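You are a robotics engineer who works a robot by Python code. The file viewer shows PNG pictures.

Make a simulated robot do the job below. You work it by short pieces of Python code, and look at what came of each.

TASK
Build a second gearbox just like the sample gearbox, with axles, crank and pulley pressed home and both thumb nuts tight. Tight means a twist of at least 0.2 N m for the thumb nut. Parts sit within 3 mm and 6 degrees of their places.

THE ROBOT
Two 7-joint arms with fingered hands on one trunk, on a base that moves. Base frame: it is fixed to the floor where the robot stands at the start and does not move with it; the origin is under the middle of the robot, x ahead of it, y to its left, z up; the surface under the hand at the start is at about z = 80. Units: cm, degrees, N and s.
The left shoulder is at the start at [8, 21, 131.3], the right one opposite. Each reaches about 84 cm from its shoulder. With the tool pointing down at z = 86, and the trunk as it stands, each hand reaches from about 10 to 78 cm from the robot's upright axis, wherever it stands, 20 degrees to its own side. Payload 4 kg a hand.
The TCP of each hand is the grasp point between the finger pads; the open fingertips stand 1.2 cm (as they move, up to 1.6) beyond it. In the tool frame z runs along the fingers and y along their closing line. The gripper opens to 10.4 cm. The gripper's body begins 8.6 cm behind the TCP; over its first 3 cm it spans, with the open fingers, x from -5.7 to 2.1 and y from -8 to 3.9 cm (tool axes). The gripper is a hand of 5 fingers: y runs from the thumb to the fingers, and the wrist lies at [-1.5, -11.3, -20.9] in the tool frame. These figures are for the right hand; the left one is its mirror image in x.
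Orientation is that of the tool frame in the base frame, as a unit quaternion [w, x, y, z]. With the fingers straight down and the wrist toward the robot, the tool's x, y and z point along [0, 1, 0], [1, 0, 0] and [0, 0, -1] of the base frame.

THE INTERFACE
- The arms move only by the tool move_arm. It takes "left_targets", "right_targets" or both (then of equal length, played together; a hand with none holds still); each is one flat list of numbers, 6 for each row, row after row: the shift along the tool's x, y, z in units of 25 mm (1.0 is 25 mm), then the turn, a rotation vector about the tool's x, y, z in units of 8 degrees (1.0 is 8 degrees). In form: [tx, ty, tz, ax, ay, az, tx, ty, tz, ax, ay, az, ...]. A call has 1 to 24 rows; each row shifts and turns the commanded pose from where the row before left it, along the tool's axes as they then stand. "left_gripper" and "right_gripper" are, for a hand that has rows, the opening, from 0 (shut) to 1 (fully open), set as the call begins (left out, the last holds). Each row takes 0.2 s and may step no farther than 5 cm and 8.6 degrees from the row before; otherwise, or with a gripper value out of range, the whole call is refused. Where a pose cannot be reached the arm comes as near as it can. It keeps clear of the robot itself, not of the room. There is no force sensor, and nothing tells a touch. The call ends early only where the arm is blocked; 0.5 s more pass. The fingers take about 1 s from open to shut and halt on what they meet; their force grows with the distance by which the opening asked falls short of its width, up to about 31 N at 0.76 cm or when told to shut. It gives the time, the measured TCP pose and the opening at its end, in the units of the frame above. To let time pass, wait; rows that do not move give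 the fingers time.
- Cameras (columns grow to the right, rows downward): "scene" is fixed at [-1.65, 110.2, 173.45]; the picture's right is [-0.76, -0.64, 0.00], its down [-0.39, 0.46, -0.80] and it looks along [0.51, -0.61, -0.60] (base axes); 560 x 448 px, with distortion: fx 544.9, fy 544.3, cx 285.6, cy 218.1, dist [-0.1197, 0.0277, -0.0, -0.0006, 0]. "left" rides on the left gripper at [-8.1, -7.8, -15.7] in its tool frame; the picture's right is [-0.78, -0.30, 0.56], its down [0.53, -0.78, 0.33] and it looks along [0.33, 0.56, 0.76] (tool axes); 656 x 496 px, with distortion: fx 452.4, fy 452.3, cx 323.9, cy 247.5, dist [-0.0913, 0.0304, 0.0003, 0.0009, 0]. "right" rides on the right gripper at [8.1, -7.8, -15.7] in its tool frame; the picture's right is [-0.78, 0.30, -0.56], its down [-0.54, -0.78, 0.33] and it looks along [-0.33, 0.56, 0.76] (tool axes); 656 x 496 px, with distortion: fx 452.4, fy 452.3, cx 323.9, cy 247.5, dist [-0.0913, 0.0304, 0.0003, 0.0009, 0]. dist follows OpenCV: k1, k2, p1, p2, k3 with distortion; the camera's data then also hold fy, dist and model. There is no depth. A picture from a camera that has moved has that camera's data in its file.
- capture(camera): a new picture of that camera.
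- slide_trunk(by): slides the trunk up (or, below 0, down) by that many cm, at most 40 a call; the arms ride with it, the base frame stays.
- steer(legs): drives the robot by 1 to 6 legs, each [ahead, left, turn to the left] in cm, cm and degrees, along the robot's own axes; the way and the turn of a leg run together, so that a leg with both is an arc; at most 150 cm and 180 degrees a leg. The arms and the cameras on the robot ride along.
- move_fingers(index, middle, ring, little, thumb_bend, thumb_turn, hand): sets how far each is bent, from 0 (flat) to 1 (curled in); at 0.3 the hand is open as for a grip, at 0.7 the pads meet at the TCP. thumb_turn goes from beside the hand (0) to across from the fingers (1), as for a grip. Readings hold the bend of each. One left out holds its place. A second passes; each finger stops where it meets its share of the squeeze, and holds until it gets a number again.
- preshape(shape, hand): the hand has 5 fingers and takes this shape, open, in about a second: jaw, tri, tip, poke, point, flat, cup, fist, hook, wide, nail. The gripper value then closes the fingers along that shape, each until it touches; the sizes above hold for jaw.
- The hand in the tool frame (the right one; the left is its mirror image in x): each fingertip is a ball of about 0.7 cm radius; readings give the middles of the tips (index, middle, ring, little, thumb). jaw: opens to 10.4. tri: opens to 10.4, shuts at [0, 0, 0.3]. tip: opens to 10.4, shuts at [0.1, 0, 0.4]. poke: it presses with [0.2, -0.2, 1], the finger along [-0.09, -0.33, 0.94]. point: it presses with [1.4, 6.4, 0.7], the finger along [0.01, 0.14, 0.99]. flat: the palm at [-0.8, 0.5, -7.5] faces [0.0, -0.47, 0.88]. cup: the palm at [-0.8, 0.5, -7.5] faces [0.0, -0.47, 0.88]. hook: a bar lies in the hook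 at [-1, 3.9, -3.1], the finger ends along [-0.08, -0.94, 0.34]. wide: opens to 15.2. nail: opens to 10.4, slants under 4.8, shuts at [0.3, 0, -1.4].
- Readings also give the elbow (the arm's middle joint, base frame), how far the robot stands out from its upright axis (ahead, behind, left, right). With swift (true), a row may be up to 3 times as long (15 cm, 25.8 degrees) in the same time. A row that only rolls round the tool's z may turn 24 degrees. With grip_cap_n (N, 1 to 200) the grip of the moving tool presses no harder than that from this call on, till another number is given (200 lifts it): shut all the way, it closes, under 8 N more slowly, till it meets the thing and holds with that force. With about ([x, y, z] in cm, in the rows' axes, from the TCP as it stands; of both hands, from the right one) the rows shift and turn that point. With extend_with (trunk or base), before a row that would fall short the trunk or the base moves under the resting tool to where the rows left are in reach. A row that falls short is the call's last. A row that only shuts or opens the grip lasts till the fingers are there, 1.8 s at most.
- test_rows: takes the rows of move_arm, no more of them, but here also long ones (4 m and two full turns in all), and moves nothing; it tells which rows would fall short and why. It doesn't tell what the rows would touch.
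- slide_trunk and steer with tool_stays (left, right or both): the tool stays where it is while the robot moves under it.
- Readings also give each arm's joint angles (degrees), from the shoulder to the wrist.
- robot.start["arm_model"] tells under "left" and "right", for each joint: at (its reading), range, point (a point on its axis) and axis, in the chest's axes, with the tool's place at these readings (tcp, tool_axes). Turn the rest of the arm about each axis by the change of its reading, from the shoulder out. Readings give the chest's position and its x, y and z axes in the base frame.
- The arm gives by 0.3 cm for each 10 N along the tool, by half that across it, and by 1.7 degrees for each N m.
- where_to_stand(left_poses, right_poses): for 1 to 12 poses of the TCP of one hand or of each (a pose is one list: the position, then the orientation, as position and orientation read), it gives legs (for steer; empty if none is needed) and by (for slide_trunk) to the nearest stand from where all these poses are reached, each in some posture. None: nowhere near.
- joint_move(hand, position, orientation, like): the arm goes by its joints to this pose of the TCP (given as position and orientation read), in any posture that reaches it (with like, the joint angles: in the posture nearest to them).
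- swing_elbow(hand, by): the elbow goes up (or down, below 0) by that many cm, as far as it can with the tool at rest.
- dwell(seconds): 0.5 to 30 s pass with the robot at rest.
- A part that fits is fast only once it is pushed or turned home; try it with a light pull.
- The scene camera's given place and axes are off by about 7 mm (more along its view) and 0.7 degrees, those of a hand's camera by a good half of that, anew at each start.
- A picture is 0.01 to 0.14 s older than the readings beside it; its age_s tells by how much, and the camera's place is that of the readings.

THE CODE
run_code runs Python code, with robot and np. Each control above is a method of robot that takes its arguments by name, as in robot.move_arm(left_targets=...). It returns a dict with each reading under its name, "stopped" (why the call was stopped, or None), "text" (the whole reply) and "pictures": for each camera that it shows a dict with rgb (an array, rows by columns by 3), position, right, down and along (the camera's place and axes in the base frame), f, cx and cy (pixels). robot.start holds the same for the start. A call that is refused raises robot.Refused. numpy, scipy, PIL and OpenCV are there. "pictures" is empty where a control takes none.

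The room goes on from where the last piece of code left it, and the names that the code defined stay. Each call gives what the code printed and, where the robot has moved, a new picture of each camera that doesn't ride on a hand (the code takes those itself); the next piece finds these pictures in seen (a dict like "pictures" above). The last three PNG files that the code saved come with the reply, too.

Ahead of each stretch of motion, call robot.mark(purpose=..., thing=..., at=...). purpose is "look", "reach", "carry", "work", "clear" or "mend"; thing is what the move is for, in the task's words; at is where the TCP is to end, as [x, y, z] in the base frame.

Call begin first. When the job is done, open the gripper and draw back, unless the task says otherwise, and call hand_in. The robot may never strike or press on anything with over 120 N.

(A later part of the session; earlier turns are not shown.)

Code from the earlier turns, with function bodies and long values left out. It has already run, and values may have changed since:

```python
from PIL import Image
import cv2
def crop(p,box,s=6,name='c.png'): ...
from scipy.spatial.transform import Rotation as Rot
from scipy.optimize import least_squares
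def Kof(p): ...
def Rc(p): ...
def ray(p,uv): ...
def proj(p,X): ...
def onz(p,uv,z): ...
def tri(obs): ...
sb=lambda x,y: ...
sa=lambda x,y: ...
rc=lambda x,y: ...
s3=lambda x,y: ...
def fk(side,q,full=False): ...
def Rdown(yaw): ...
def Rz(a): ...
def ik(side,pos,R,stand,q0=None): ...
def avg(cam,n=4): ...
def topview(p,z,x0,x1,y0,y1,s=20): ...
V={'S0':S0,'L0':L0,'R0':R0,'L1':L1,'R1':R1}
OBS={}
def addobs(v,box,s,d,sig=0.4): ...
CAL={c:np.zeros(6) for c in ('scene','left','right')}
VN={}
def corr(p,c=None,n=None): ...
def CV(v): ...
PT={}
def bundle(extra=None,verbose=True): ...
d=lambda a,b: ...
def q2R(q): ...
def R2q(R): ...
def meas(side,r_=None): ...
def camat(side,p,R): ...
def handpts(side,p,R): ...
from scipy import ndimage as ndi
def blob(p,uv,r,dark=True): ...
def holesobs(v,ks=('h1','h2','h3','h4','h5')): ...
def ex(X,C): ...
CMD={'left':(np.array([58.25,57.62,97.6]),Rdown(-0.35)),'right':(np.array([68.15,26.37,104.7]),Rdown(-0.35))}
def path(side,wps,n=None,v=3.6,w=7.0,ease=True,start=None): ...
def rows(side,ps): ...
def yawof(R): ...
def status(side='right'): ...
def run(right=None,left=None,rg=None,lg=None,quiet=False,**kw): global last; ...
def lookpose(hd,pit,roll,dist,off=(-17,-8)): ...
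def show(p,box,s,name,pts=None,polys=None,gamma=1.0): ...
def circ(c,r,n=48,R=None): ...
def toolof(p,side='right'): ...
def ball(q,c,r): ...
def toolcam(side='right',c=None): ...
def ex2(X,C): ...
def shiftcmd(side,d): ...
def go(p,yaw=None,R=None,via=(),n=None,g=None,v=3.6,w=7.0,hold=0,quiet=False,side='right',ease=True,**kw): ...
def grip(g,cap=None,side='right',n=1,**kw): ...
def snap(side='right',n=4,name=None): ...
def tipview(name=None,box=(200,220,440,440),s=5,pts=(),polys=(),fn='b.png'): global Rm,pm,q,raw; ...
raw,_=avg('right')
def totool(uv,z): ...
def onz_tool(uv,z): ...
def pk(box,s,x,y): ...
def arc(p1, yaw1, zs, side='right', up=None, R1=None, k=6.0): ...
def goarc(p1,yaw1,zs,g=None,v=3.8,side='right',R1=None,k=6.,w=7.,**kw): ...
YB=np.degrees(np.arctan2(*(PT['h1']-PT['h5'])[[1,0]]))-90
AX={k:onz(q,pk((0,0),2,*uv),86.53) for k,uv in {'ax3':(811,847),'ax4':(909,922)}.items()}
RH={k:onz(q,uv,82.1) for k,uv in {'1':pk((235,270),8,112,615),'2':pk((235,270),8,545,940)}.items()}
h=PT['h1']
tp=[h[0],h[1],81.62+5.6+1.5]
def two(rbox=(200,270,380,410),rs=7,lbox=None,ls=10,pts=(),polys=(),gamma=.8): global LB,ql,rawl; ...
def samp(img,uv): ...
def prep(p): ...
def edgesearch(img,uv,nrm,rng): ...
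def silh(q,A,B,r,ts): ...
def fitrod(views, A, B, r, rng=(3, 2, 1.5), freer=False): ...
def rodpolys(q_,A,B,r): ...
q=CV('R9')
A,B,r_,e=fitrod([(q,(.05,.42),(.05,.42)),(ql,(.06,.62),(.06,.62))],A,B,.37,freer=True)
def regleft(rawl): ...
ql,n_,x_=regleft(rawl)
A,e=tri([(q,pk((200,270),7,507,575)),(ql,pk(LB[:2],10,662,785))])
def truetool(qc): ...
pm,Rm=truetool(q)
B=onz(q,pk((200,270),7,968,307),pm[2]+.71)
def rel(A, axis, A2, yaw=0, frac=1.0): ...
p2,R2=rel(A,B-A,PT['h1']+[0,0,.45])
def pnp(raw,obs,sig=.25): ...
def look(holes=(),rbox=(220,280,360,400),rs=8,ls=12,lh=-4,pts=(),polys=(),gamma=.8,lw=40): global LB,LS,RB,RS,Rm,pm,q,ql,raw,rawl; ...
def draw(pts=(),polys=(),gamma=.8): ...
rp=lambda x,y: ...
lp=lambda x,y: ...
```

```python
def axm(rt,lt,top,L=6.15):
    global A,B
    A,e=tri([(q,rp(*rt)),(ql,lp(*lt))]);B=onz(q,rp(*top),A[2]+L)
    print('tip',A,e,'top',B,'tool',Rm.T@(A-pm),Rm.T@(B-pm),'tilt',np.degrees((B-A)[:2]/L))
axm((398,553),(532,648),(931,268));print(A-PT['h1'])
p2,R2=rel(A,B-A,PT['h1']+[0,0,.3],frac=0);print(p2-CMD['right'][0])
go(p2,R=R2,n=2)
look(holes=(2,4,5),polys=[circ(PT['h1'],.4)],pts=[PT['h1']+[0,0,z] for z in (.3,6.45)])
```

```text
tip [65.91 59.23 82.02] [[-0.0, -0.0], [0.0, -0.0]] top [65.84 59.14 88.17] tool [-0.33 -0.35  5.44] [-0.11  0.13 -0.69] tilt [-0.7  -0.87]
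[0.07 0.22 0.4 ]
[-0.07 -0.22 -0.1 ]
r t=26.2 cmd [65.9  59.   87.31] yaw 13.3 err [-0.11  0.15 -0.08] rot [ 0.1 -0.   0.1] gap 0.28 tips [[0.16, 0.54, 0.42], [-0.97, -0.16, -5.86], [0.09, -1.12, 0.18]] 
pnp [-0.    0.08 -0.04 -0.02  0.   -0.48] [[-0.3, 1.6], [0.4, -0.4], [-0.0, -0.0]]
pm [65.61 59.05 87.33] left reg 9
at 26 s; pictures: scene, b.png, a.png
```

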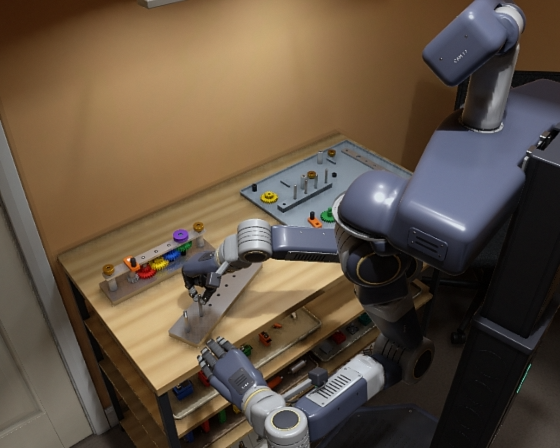

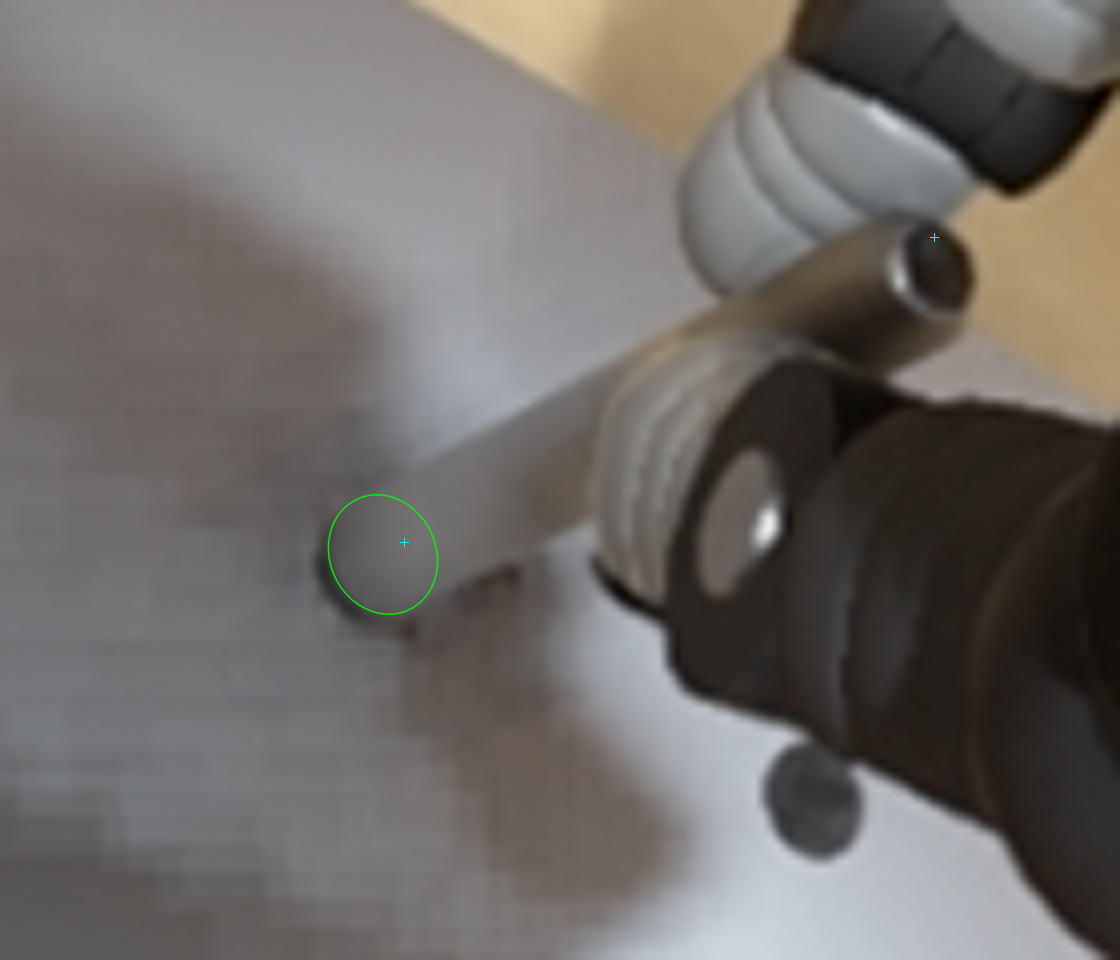

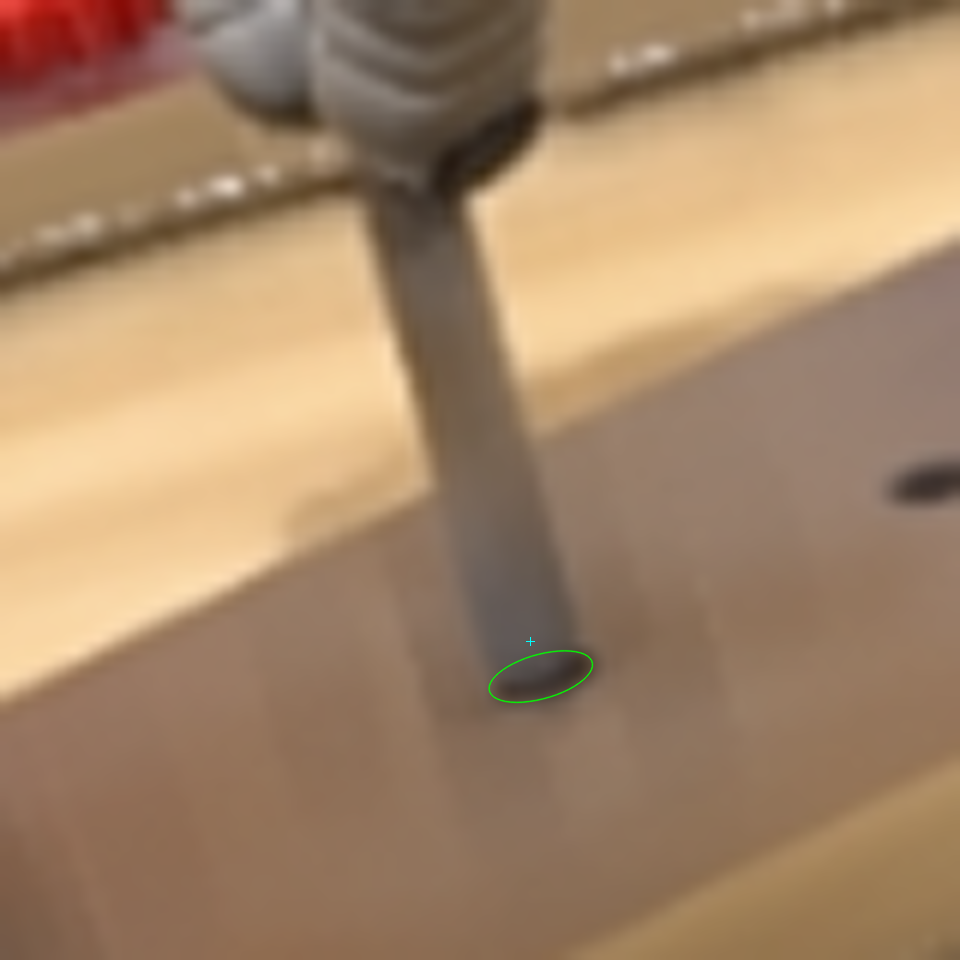

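```python
def dz(d,n=None,v=.5,**kw): return go(CMD['right'][0]+[0,0,d],n=n,v=v,ease=False,**kw)
robot.mark(purpose='work',thing='axle',at=(CMD['right'][0]-[0,0,2]).tolist())
dz(-.9,n=3)
look(holes=(4,5),polys=[circ(PT['h1'],.4)],pts=[PT['h1']+[0,0,z] for z in (5.55,)])
```

```text
r t=27.9 cmd [65.9  59.   86.41] yaw 13.3 err [-0.3   0.12 -0.01] rot [ 0.1 -0.   0.1] gap 0.28 tips [[0.16, 0.54, 0.42], [-0.97, -0.16, -5.86], [0.09, -1.12, 0.18]] 
pnp [ 0.01  0.07 -0.02 -0.06  0.01  0.  ] [[0.0, 0.1], [-0.0, -0.0]]
pm [65.57 59.   86.52] left reg 9
at 28 s; pictures: scene, b.png, a.png
```

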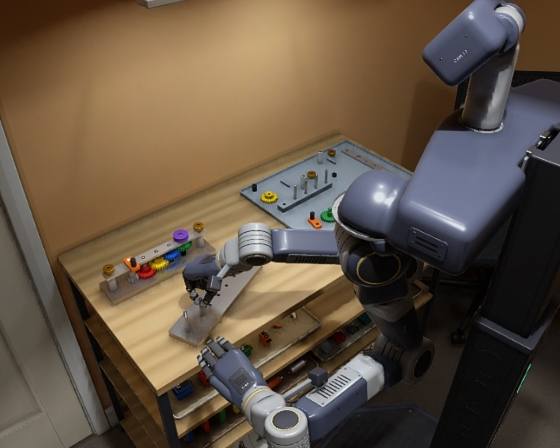

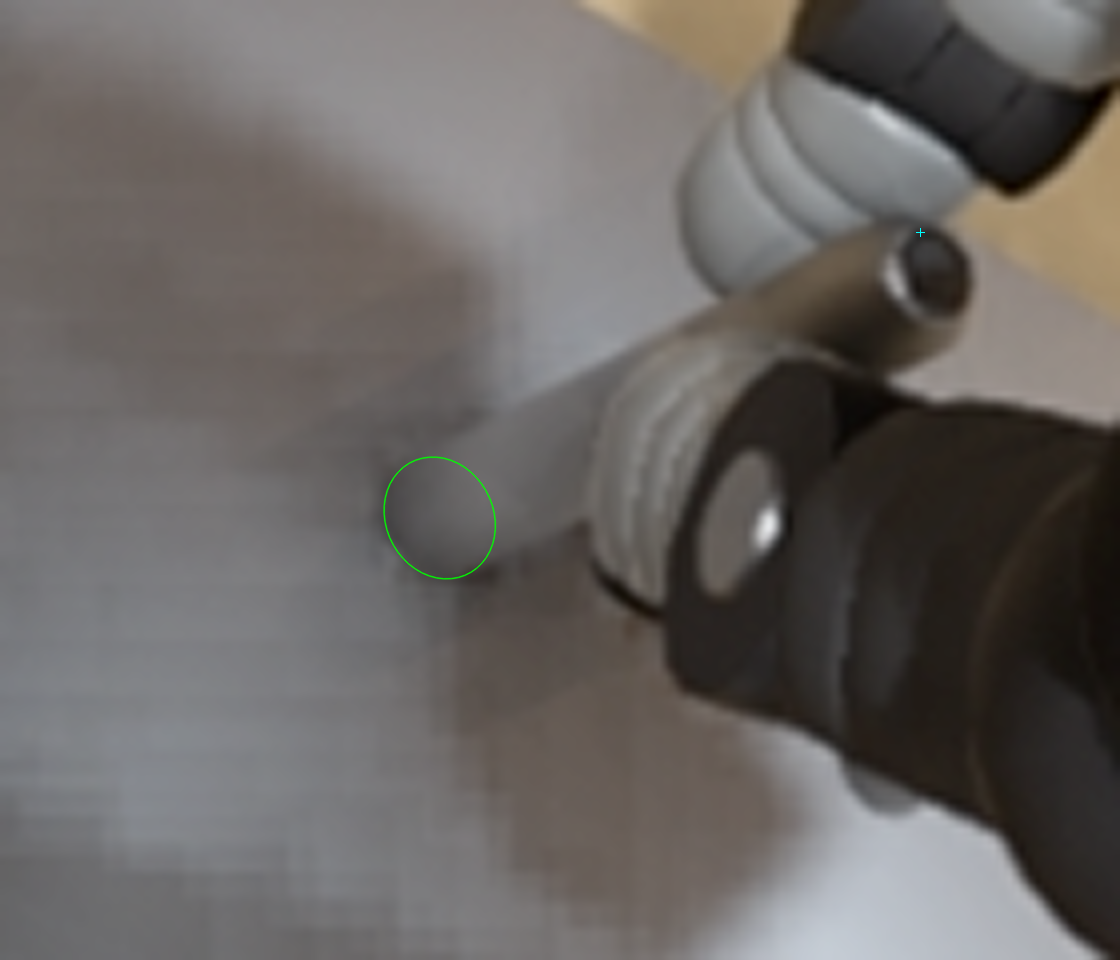

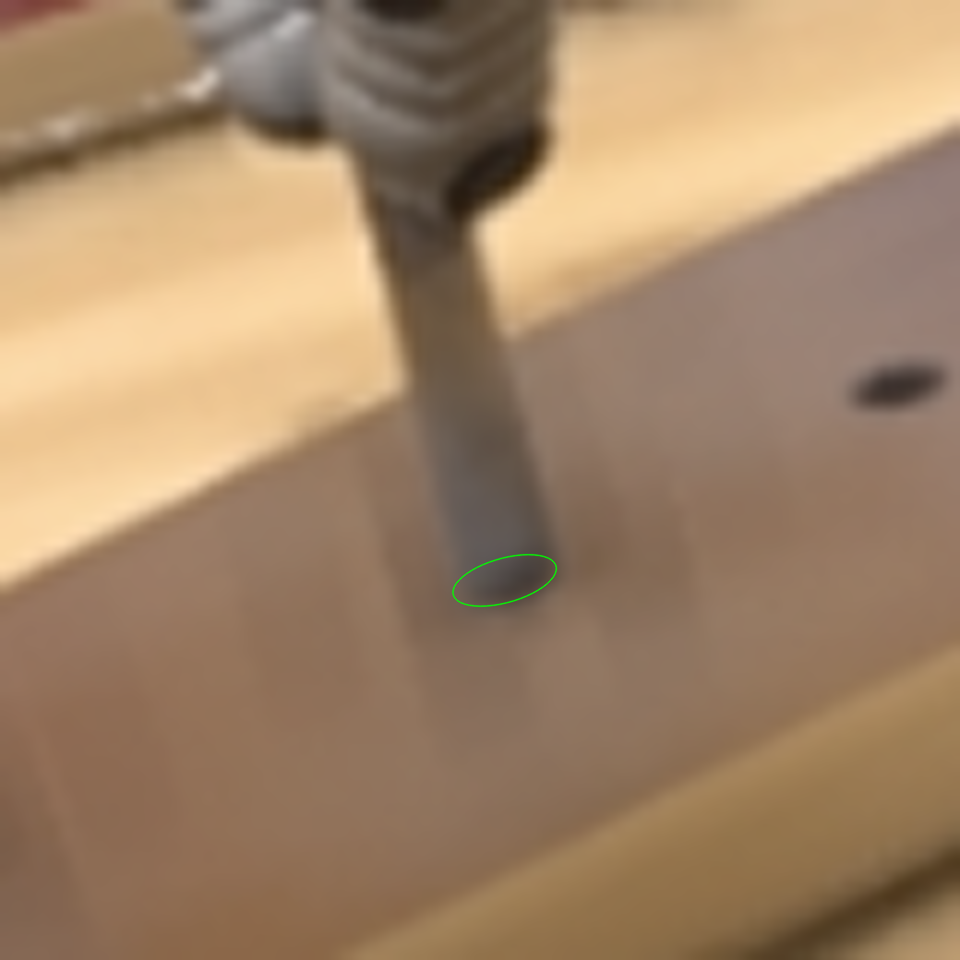

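```python
B=onz(q,rp(929,273),pm[2]+.69);print(B,B-PT['h1'])
dxy=(PT['h1']-B)*[.8,.8,0]
go(CMD['right'][0]+dxy+[0,0,-1.3],n=5,ease=False,g=0,grip_cap_n=200)
look(holes=(4,5),polys=[circ(PT['h1'],.4)],pts=[PT['h1']+[0,0,z] for z in (4.7,4.9,5.1,5.3,5.5)])
```

```text
[65.64 58.87 87.21] [-0.2  -0.14  5.6 ]
r t=29.3 cmd [66.06 59.11 85.11] yaw 13.3 err [-0.35  0.59  0.3 ] rot [ 0.4 -0.2  0.1] gap 0.04 tips [[0.18, -0.02, 0.25], [-0.97, -0.16, -5.86], [0.74, -0.28, 0.06]] 
pnp [ 0.06  0.06 -0.05 -0.07  0.07 -0.02] [[-0.1, 0.1], [0.1, -0.0]]
pm [65.76 59.52 85.42] left reg 9
at 29 s; pictures: scene, b.png, a.png
```

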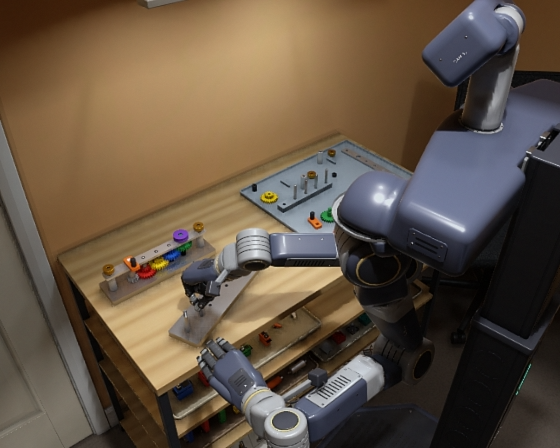

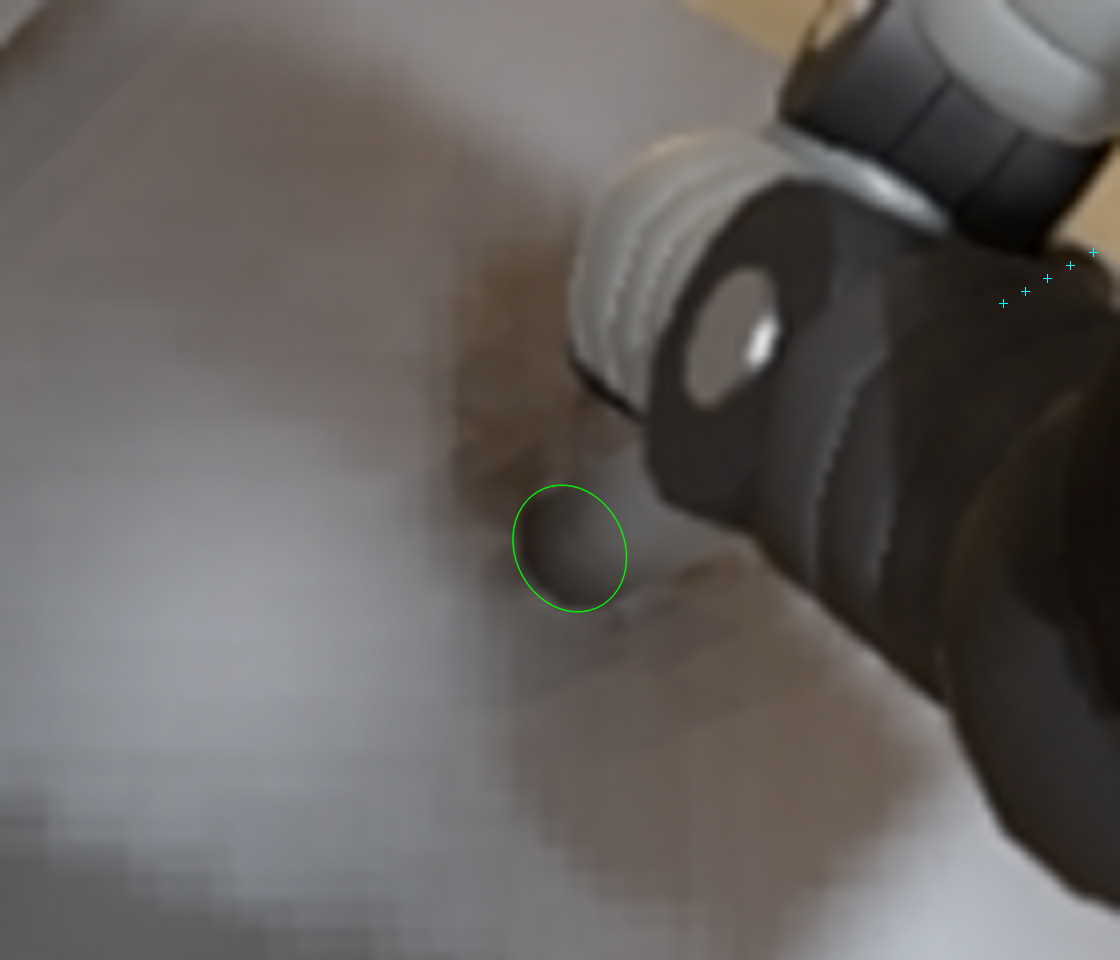

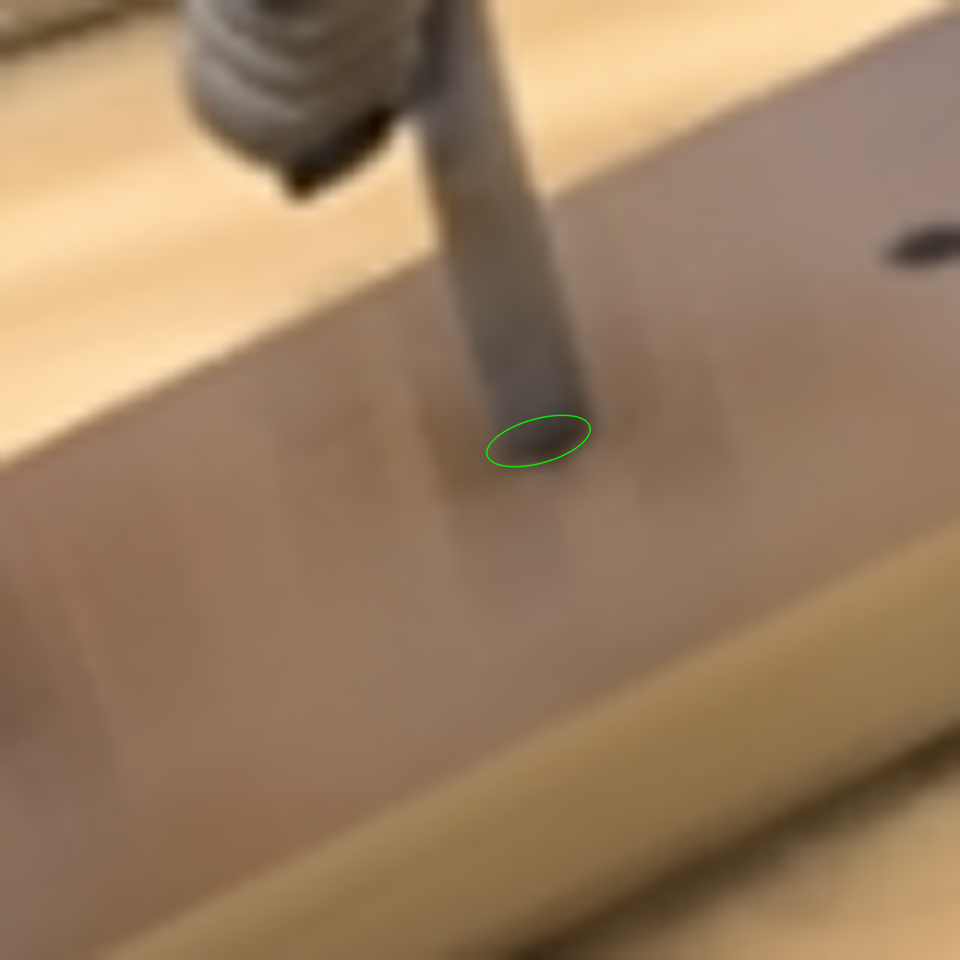

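```python
c,R=CMD['right']
robot.mark(purpose='clear',thing='axle',at=(c+[0,0,5]).tolist())
go(c+R@[.35,0,0]+[0,0,.25],g=.2,n=2,hold=3,grip_cap_n=12)
go(c+[0,0,4.6],YB,v=1.6)
look(holes=(4,5),polys=[circ(PT['h1'],.4)],pts=[PT['h1']+[0,0,z] for z in (4.9,5.5)],lh=-5,lw=45,ls=11)
```

```text
r t=30.4 cmd [65.98 59.45 85.38] yaw 13.3 err [-0.21  0.11 -0.06] rot [ 0.1  0.1 -0. ] gap 2.17 tips [[0.01, 1.85, 0.37], [-0.84, -0.45, -4.7], [-0.04, -1.87, 0.33]] 
r t=31.6 cmd [66.06 59.11 89.71] yaw 13.4 err [-0.26  0.07 -0.13] rot [-0.1  0.1  0. ] gap 2.18 tips [[0.01, 1.85, 0.37], [-0.84, -0.45, -4.7], [-0.04, -1.87, 0.33]] 
pnp [-0.01  0.14 -0.02 -0.07 -0.02 -0.01] [[-0.0, 1.3], [0.0, -0.3]]
pm [65.77 59.06 89.65] left reg 10
at 32 s; pictures: scene, b.png, a.png
```

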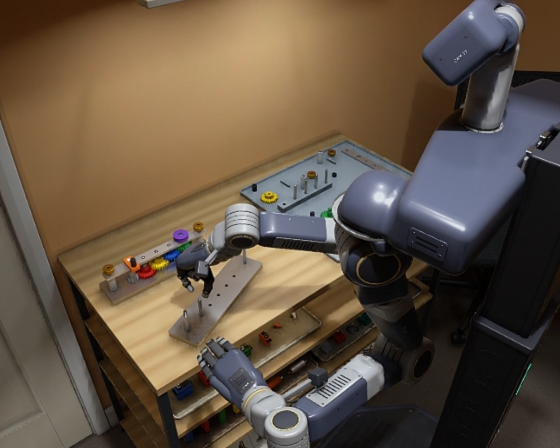

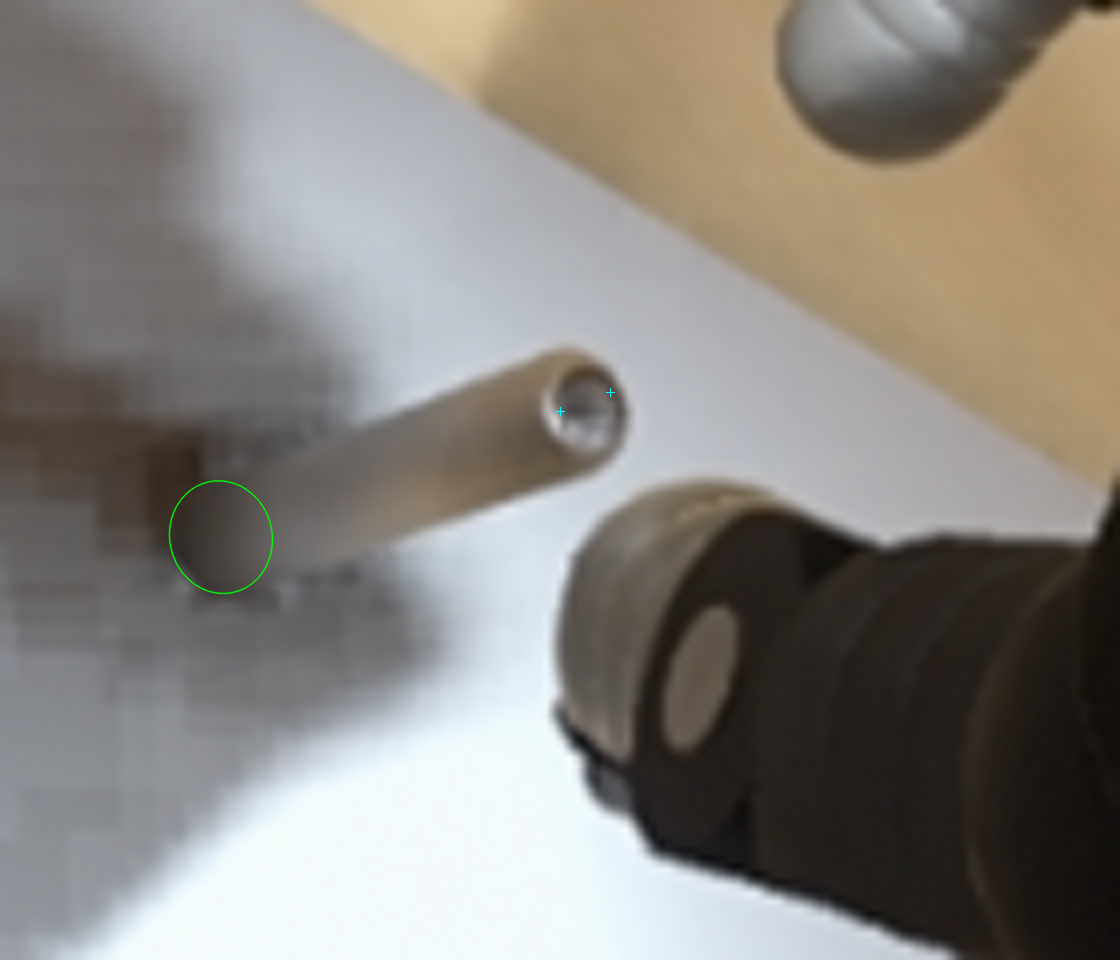

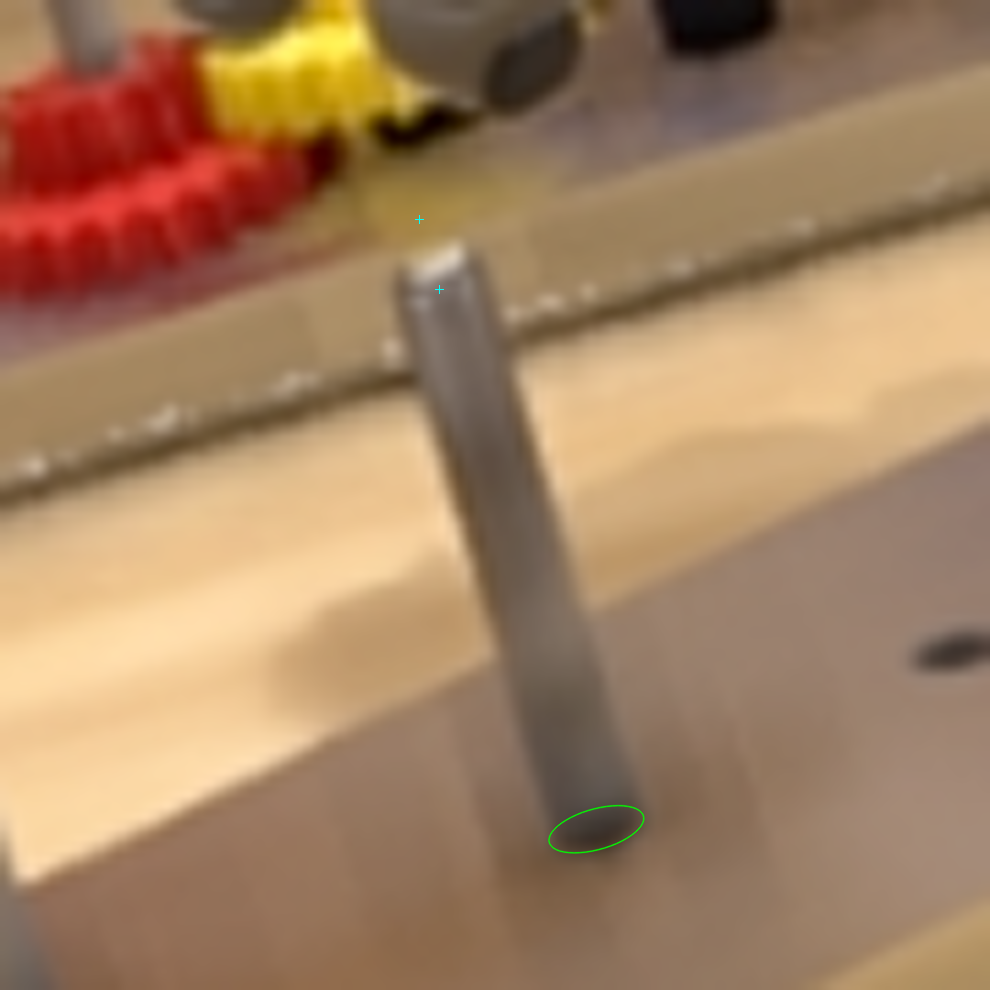

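```python
def draw(pts=(),polys=(),gamma=.8,left=True,fn='a.png'):
    ims=[show(c,b,s,None,proj(c,pts) if len(pts) else None,[proj(c,x) for x in polys],gamma=gamma) for c,b,s in ((q,RB,RS),(ql,LB,LS))[:2 if left else 1]]
    global LX;LX=ims[0].shape[1];H=max(i.shape[0] for i in ims)
    Image.fromarray(np.hstack([np.pad(i,((0,H-i.shape[0]),(0,0),(0,0))) for i in ims])).save(fn)
lp=lambda x,y:pk(LB[:2],LS,x-LX,y)
def lookr(rbox=(250,270,370,380),rs=6,pts=(),polys=(),gamma=.8,tpts=()):
    global q,raw,pm,Rm,RB,RS
    raw,_=avg('right');q=corr(raw);pm,Rm=truetool(q);RB=rbox;RS=rs;print('pm',pm)
    pts=list(pts)+[pm+Rm@np.array(t) for t in tpts];draw(pts,polys,gamma,left=False)
OFFP=np.array([.05,.05,0]) # cmd-to-true offset seen at the rack
def reachax(xy,zs=94):
    tp=np.array([xy[0],xy[1]-.05,85.8])-OFFP
    robot.mark(purpose='reach',thing='axle',at=tp.tolist());goarc(tp,0,zs,g=.2,k=5)
    lookr(tpts=[(.05,0,-.73),(.05,0,3.7)])
reachax((78.08,10.65),93)
```

```text
r t=36.2 cmd [78.03 10.55 85.8 ] yaw -0.0 err [-0.04  0.1  -0.15] rot [-0.1  0.4  0.4] gap 2.18 tips [[0.01, 1.85, 0.37], [-0.84, -0.45, -4.7], [-0.04, -1.87, 0.33]] 
pm [77.93 10.64 85.77]
at 36 s; pictures: scene, a.png
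```

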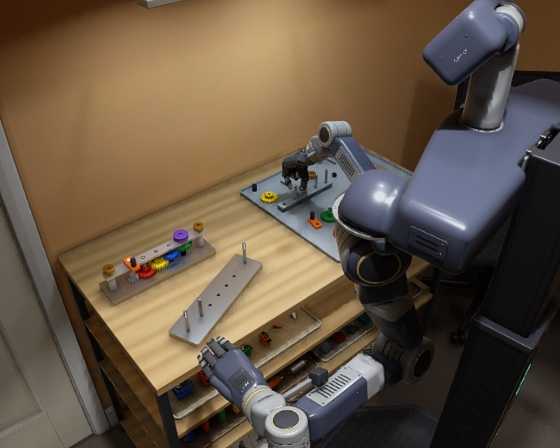

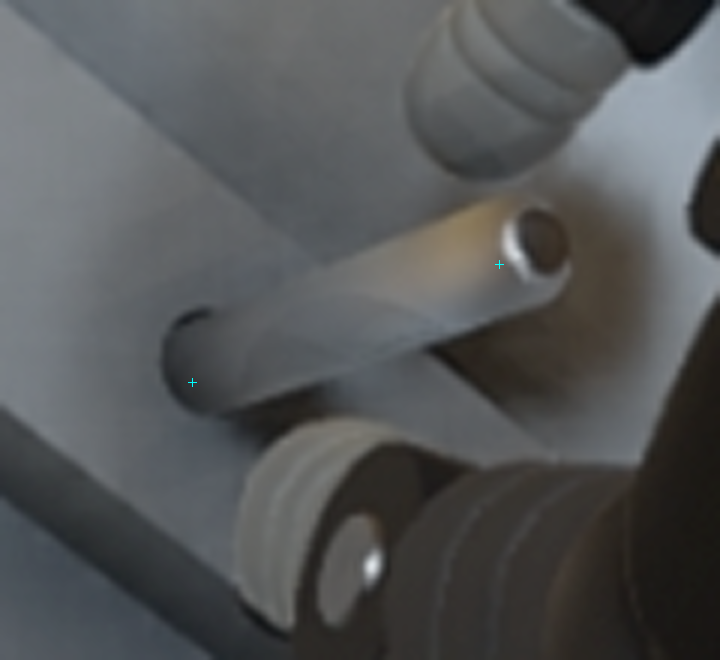

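```python
def pickax(top,hole,i):
    t=onz_tool(rp(*top),pm[2]-86.53);h=onz_tool(rp(*hole),pm[2]-82.1);print('top',t,'hole',h)
    gx=.75*t[0]+.25*h[0]-.05;gy=(.3*t[1]+.7*h[1])+.1
    c,R=CMD['right'];d_=R@[gx,gy,0];print('corr',d_)
    if np.linalg.norm(d_)>.08: go(c+d_,n=1,quiet=True)
    grip(0,cap=12);lookr();first=show(q,RB,5,None,gamma=.8)
    hh=PT['h%d'%i];tp=[hh[0]+.25,hh[1]-.05,81.62+5.45+1.2]
    robot.mark(purpose='carry',thing='axle',at=tp)
    c=CMD['right'][0];ps=[(c+[0,0,z],R) for z in (.5,1.3,2.3)]
    ps+=path('right',arcfrom(ps[-1],tp,YB,95.3),v=3.6,start=ps[-1]);run(right=ps)
    Image.fromarray(first).save('b.png')
def arcfrom(st_,p1,yaw,zs,**k):
    old=CMD['right'];CMD['right']=st_
    try: return arc(p1,yaw,zs,**k)
    finally: CMD['right']=old
pickax((537,241),(208,362),2)
look(holes=(5,),rbox=(235,290,355,380),rs=7,ls=9,lw=35,polys=[circ(PT['h2'],.4)],pts=[PT['h2']+[0,0,z] for z in (1.2,7.35)])
```

```text
top [-0.17  0.31 -0.76] hole [-0.    0.21  3.67]
corr [ 0.34 -0.18 -0.  ]
r t=38.3 cmd [78.37 10.37 85.8 ] yaw -0.0 err [-0.1   0.24 -0.06] rot [-0.1  0.4  0.4] gap 0.34 tips [[0.12, 0.88, 0.36], [-0.77, -0.42, -5.14], [0.03, -0.85, 0.2]] 
pm [78.2  10.48 85.73]
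r t=43.0 cmd [66.93 55.46 88.27] yaw 13.4 err [-0.23 -0.02  0.05] rot [ 0.1  0.3 -0.2] gap 0.25 tips [[0.14, 0.79, 0.37], [-0.77, -0.21, -5.74], [0.15, -0.9, 0.3]] 
pnp [ 0.12  0.06 -0.03 -0.07  0.09 -0.02] [[0.1, 0.0]]
pm [66.64 55.4  88.38] left reg 10
at 43 s; pictures: scene, b.png, a.png
```

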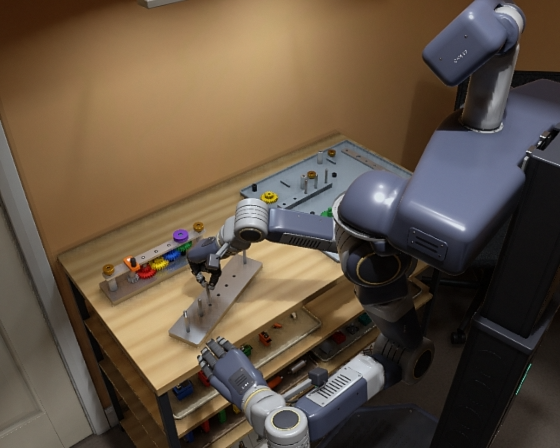

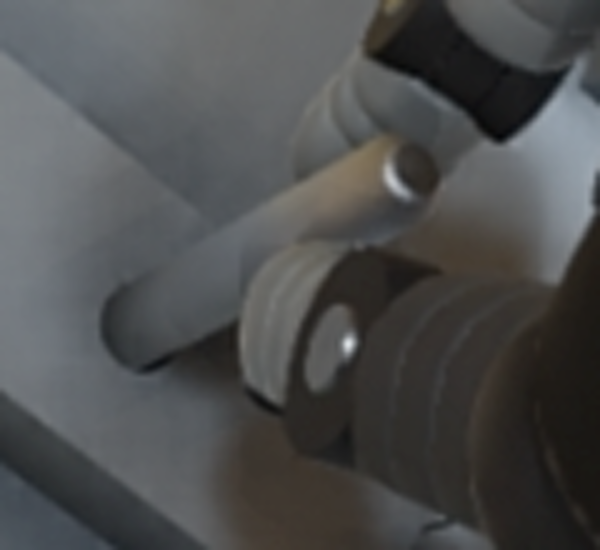

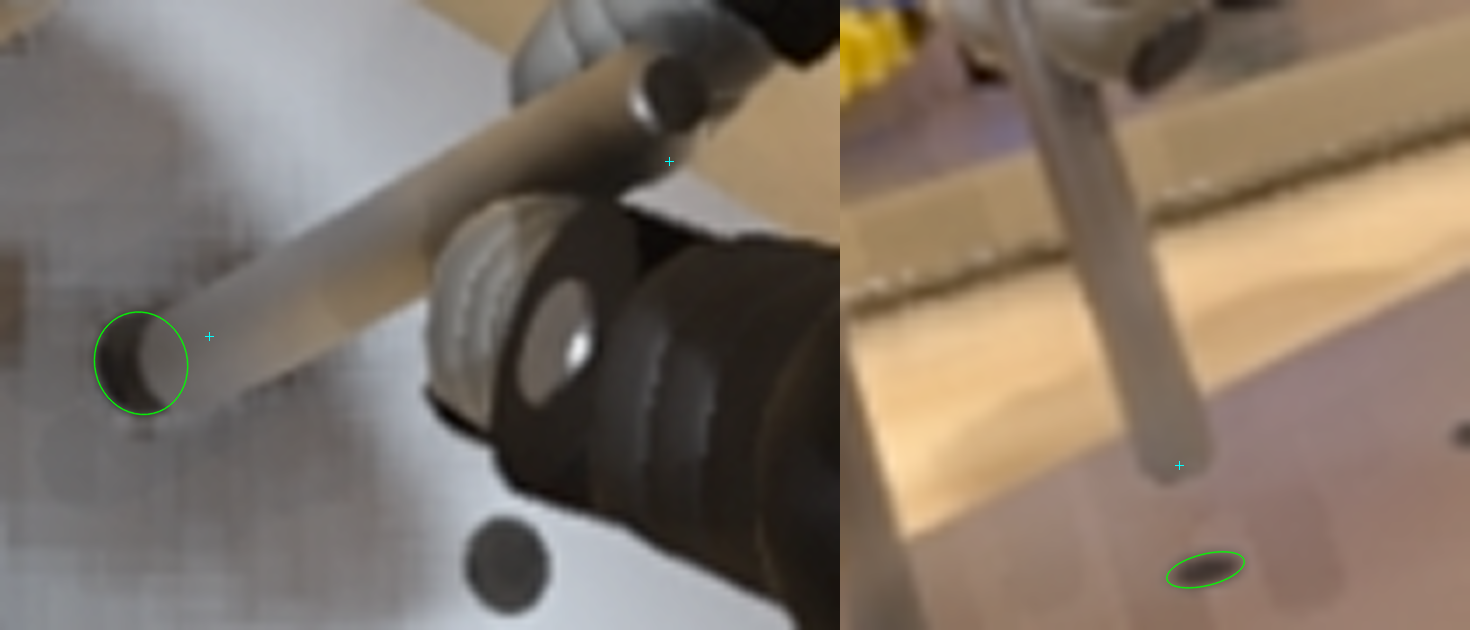

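```python
def alignax(rt,lt,top,i,h=.35,frac=1.):
    axm(rt,lt,top);p2,R2=rel(A,B-A,PT['h%d'%i]+[0,0,h],frac=frac);print('move',p2-CMD['right'][0])
    go(p2,R=R2,n=3 if frac else 2)
def lookax(i,holes,h=.35): look(holes=holes,rbox=(235,290,355,380),rs=7,ls=9,lw=35,polys=[circ(PT['h%d'%i],.4)],pts=[PT['h%d'%i]+[0,0,z] for z in (h,h+6.15)])
alignax((190,360),(1172,463),(675,94),2)
lookax(2,(3,5))
```

```text
tip [66.35 55.62 83.01] [[-0.5, -0.6], [0.4, -0.2]] top [66.93 55.78 89.16] tool [ 0.28 -0.2   5.38] [ 0.31  0.36 -0.78] tilt [5.37 1.51]
move [-0.17 -0.25 -1.05]
r t=44.6 cmd [66.76 55.21 87.22] yaw 13.4 err [-0.16 -0.04 -0.09] rot [-0.   0.2  0.4] gap 0.35 tips [[0.12, 0.96, 0.37], [-0.77, -0.21, -5.74], [0.13, -0.79, 0.27]] 
pnp [ 0.07 -0.04 -0.01  0.02  0.07 -0.01] [[-0.0, -0.1], [0.1, 0.1]]
pm [66.52 55.11 87.18] left reg 10
at 45 s; pictures: scene, a.png
```

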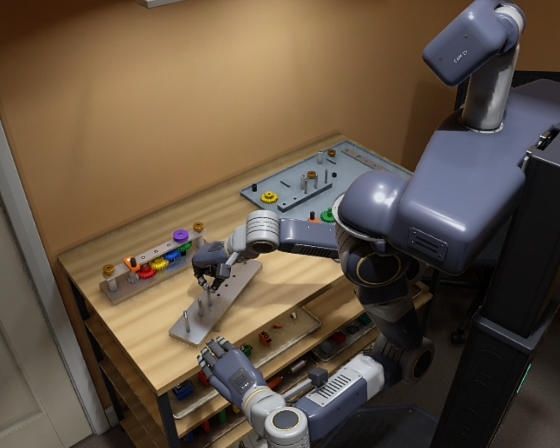

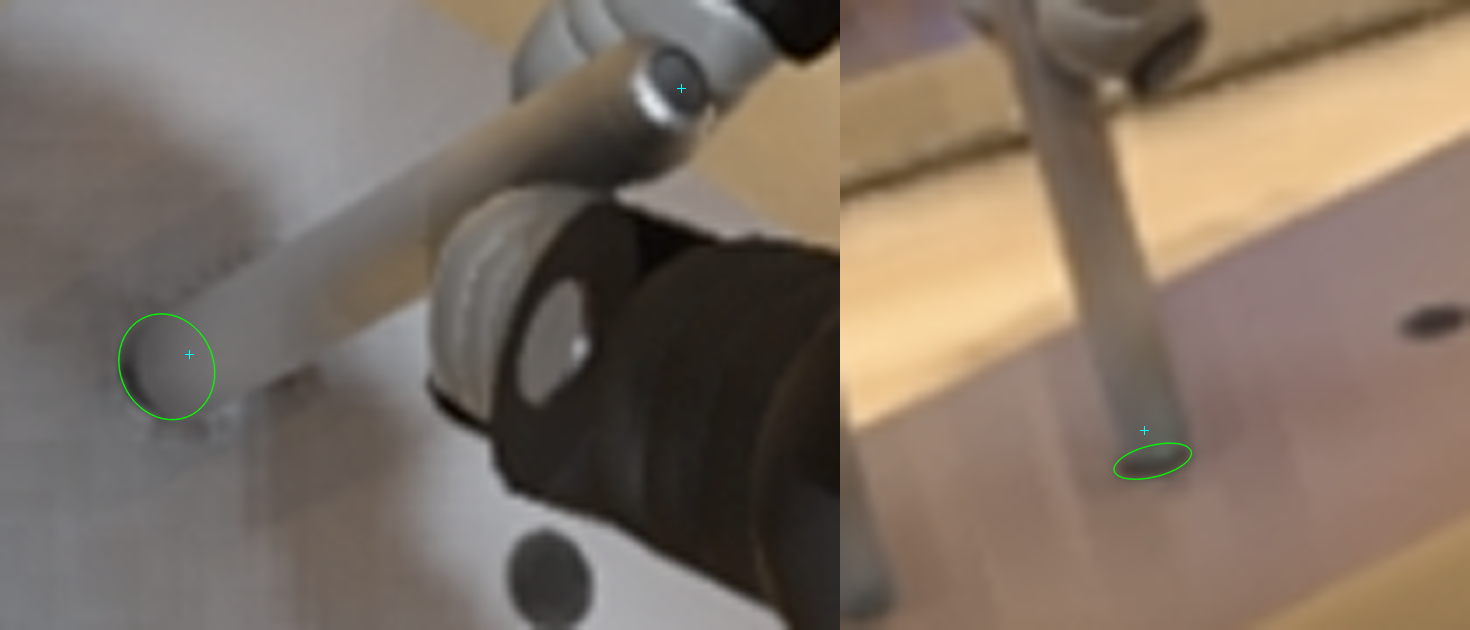

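```python
robot.mark(purpose='work',thing='axle',at=(CMD['right'][0]-[0,0,1.35]).tolist())
dz(-1.35,n=5)
lookax(2,(5,),h=-1.0)
```

```text
r t=45.9 cmd [66.76 55.21 85.87] yaw 13.4 err [-0.2   0.12  0.1 ] rot [-0.   0.2  0.4] gap 0.35 tips [[0.12, 0.96, 0.37], [-0.77, -0.21, -5.74], [0.13, -0.79, 0.27]] 
pnp [-0.01 -0.01  0.01  0.01 -0.01  0.  ] [[-0.0, -0.0]]
pm [66.5  55.27 86.02] left reg 9
at 46 s; pictures: scene, a.png
```

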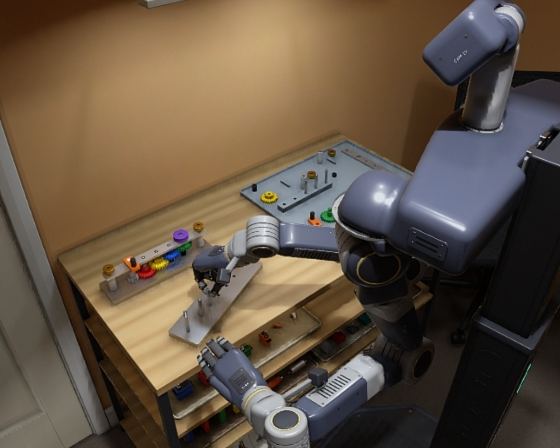

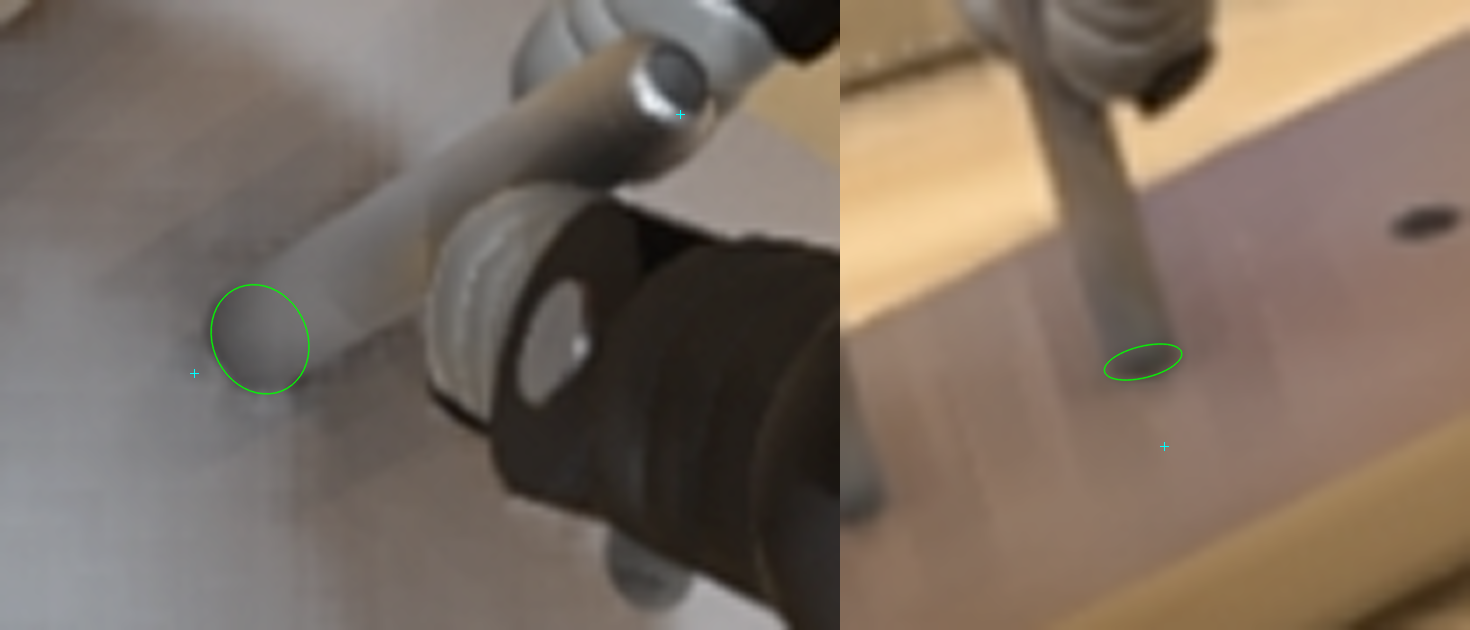

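```python
def release(g=.2,thing='axle',up=3.2,hold=2):
    c,R=CMD['right'];robot.mark(purpose='clear',thing=thing,at=(c+[0,0,up]).tolist())
    run(right=[(c,R)]*(1+hold)+[(c+[0,0,up*f],R) for f in (.15,.5,1)],rg=g)
def pickax(top,hole,i):
    t=onz_tool(rp(*top),pm[2]-86.53);h=onz_tool(rp(*hole),pm[2]-82.1);print('top',t,'hole',h,pm+Rm@h)
    gx=.75*t[0]+.25*h[0]-.0;gy=(.3*t[1]+.7*h[1])-.1
    c,R=CMD['right'];d_=R@[gx,gy,0];print('corr',d_)
    if np.linalg.norm(d_)>.1: go(c+d_,n=1,quiet=True)
    grip(0,cap=12);lookr();first=show(q,RB,4,None,gamma=.8)
    hh=PT['h%d'%i];tp=[hh[0]+.25,hh[1]-.05,81.62+5.45+1.2]
    robot.mark(purpose='carry',thing='axle',at=tp)
    c=CMD['right'][0];ps=[(c+[0,0,z],R) for z in (.5,1.3,2.3)]
    ps+=path('right',arcfrom(ps[-1],tp,YB,95.8,k=min(6,3+2*(5-i))),v=3.6,start=ps[-1]);run(right=ps)
    Image.fromarray(first).save('b.png')
release();OFFP=np.array([-.05,.05,0])
reachax((77.5,6.48),93)
```

```text
r t=48.3 cmd [66.76 55.21 89.07] yaw 13.4 err [-0.16  0.04  0.13] rot [-0.   0.2  0.4] gap 2.1 tips [[0.11, 1.82, 0.36], [-0.89, -0.31, -4.68], [0.11, -1.8, 0.27]] 
r t=53.0 cmd [77.55  6.38 85.8 ] yaw -0.0 err [0.07 0.14 0.01] rot [-0.   0.3  0.3] gap 2.1 tips [[0.11, 1.82, 0.36], [-0.89, -0.31, -4.68], [0.11, -1.8, 0.27]] 
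pm [77.46  6.51 85.79]
at 53 s; pictures: scene, a.png
```

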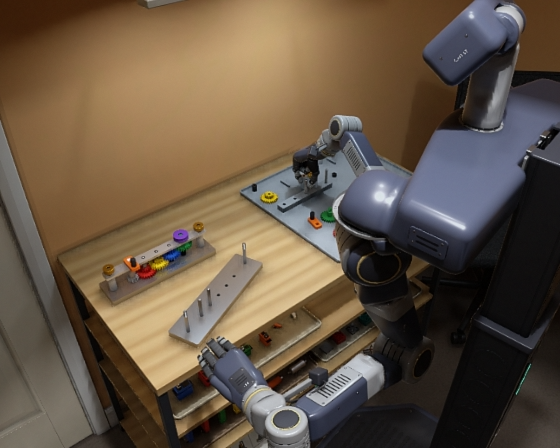

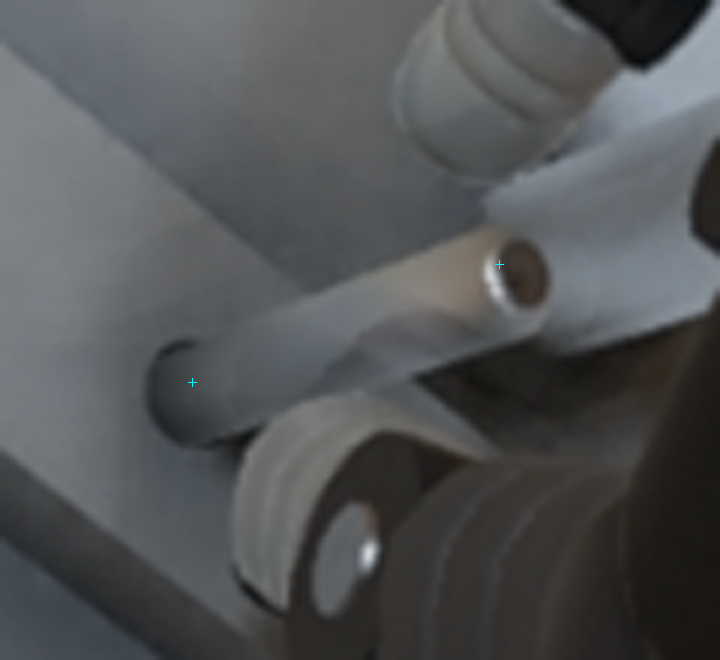

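```python
pickax((521,273),(193,393),3)
lookax(3,(5,),h=1.2)
```

```text
top [-0.13  0.03 -0.74] hole [ 0.01 -0.09  3.69] [77.36  6.53 82.1 ]
corr [-0.15 -0.1   0.  ]
r t=55.0 cmd [77.4   6.28 85.8 ] yaw -0.0 err [0.11 0.21 0.09] rot [-0.   0.3  0.3] gap 0.23 tips [[0.47, 0.69, 0.38], [-0.87, -0.33, -5.25], [-0.11, -1.04, 0.39]] 
pm [77.51  6.44 85.87]
r t=60.7 cmd [67.77 51.96 88.27] yaw 13.4 err [-0.37  0.11  0.1 ] rot [0.3 0.2 0. ] gap 0.24 tips [[0.18, 0.71, 0.41], [-0.97, -0.2, -5.79], [0.02, -1.21, 0.29]] 
pnp [-0.35  0.36 -0.02 -0.1  -0.08  0.03] [[-0.1, 0.1]]
pm [66.97 51.92 88.07] left reg 5
at 61 s; pictures: scene, b.png, a.png
```

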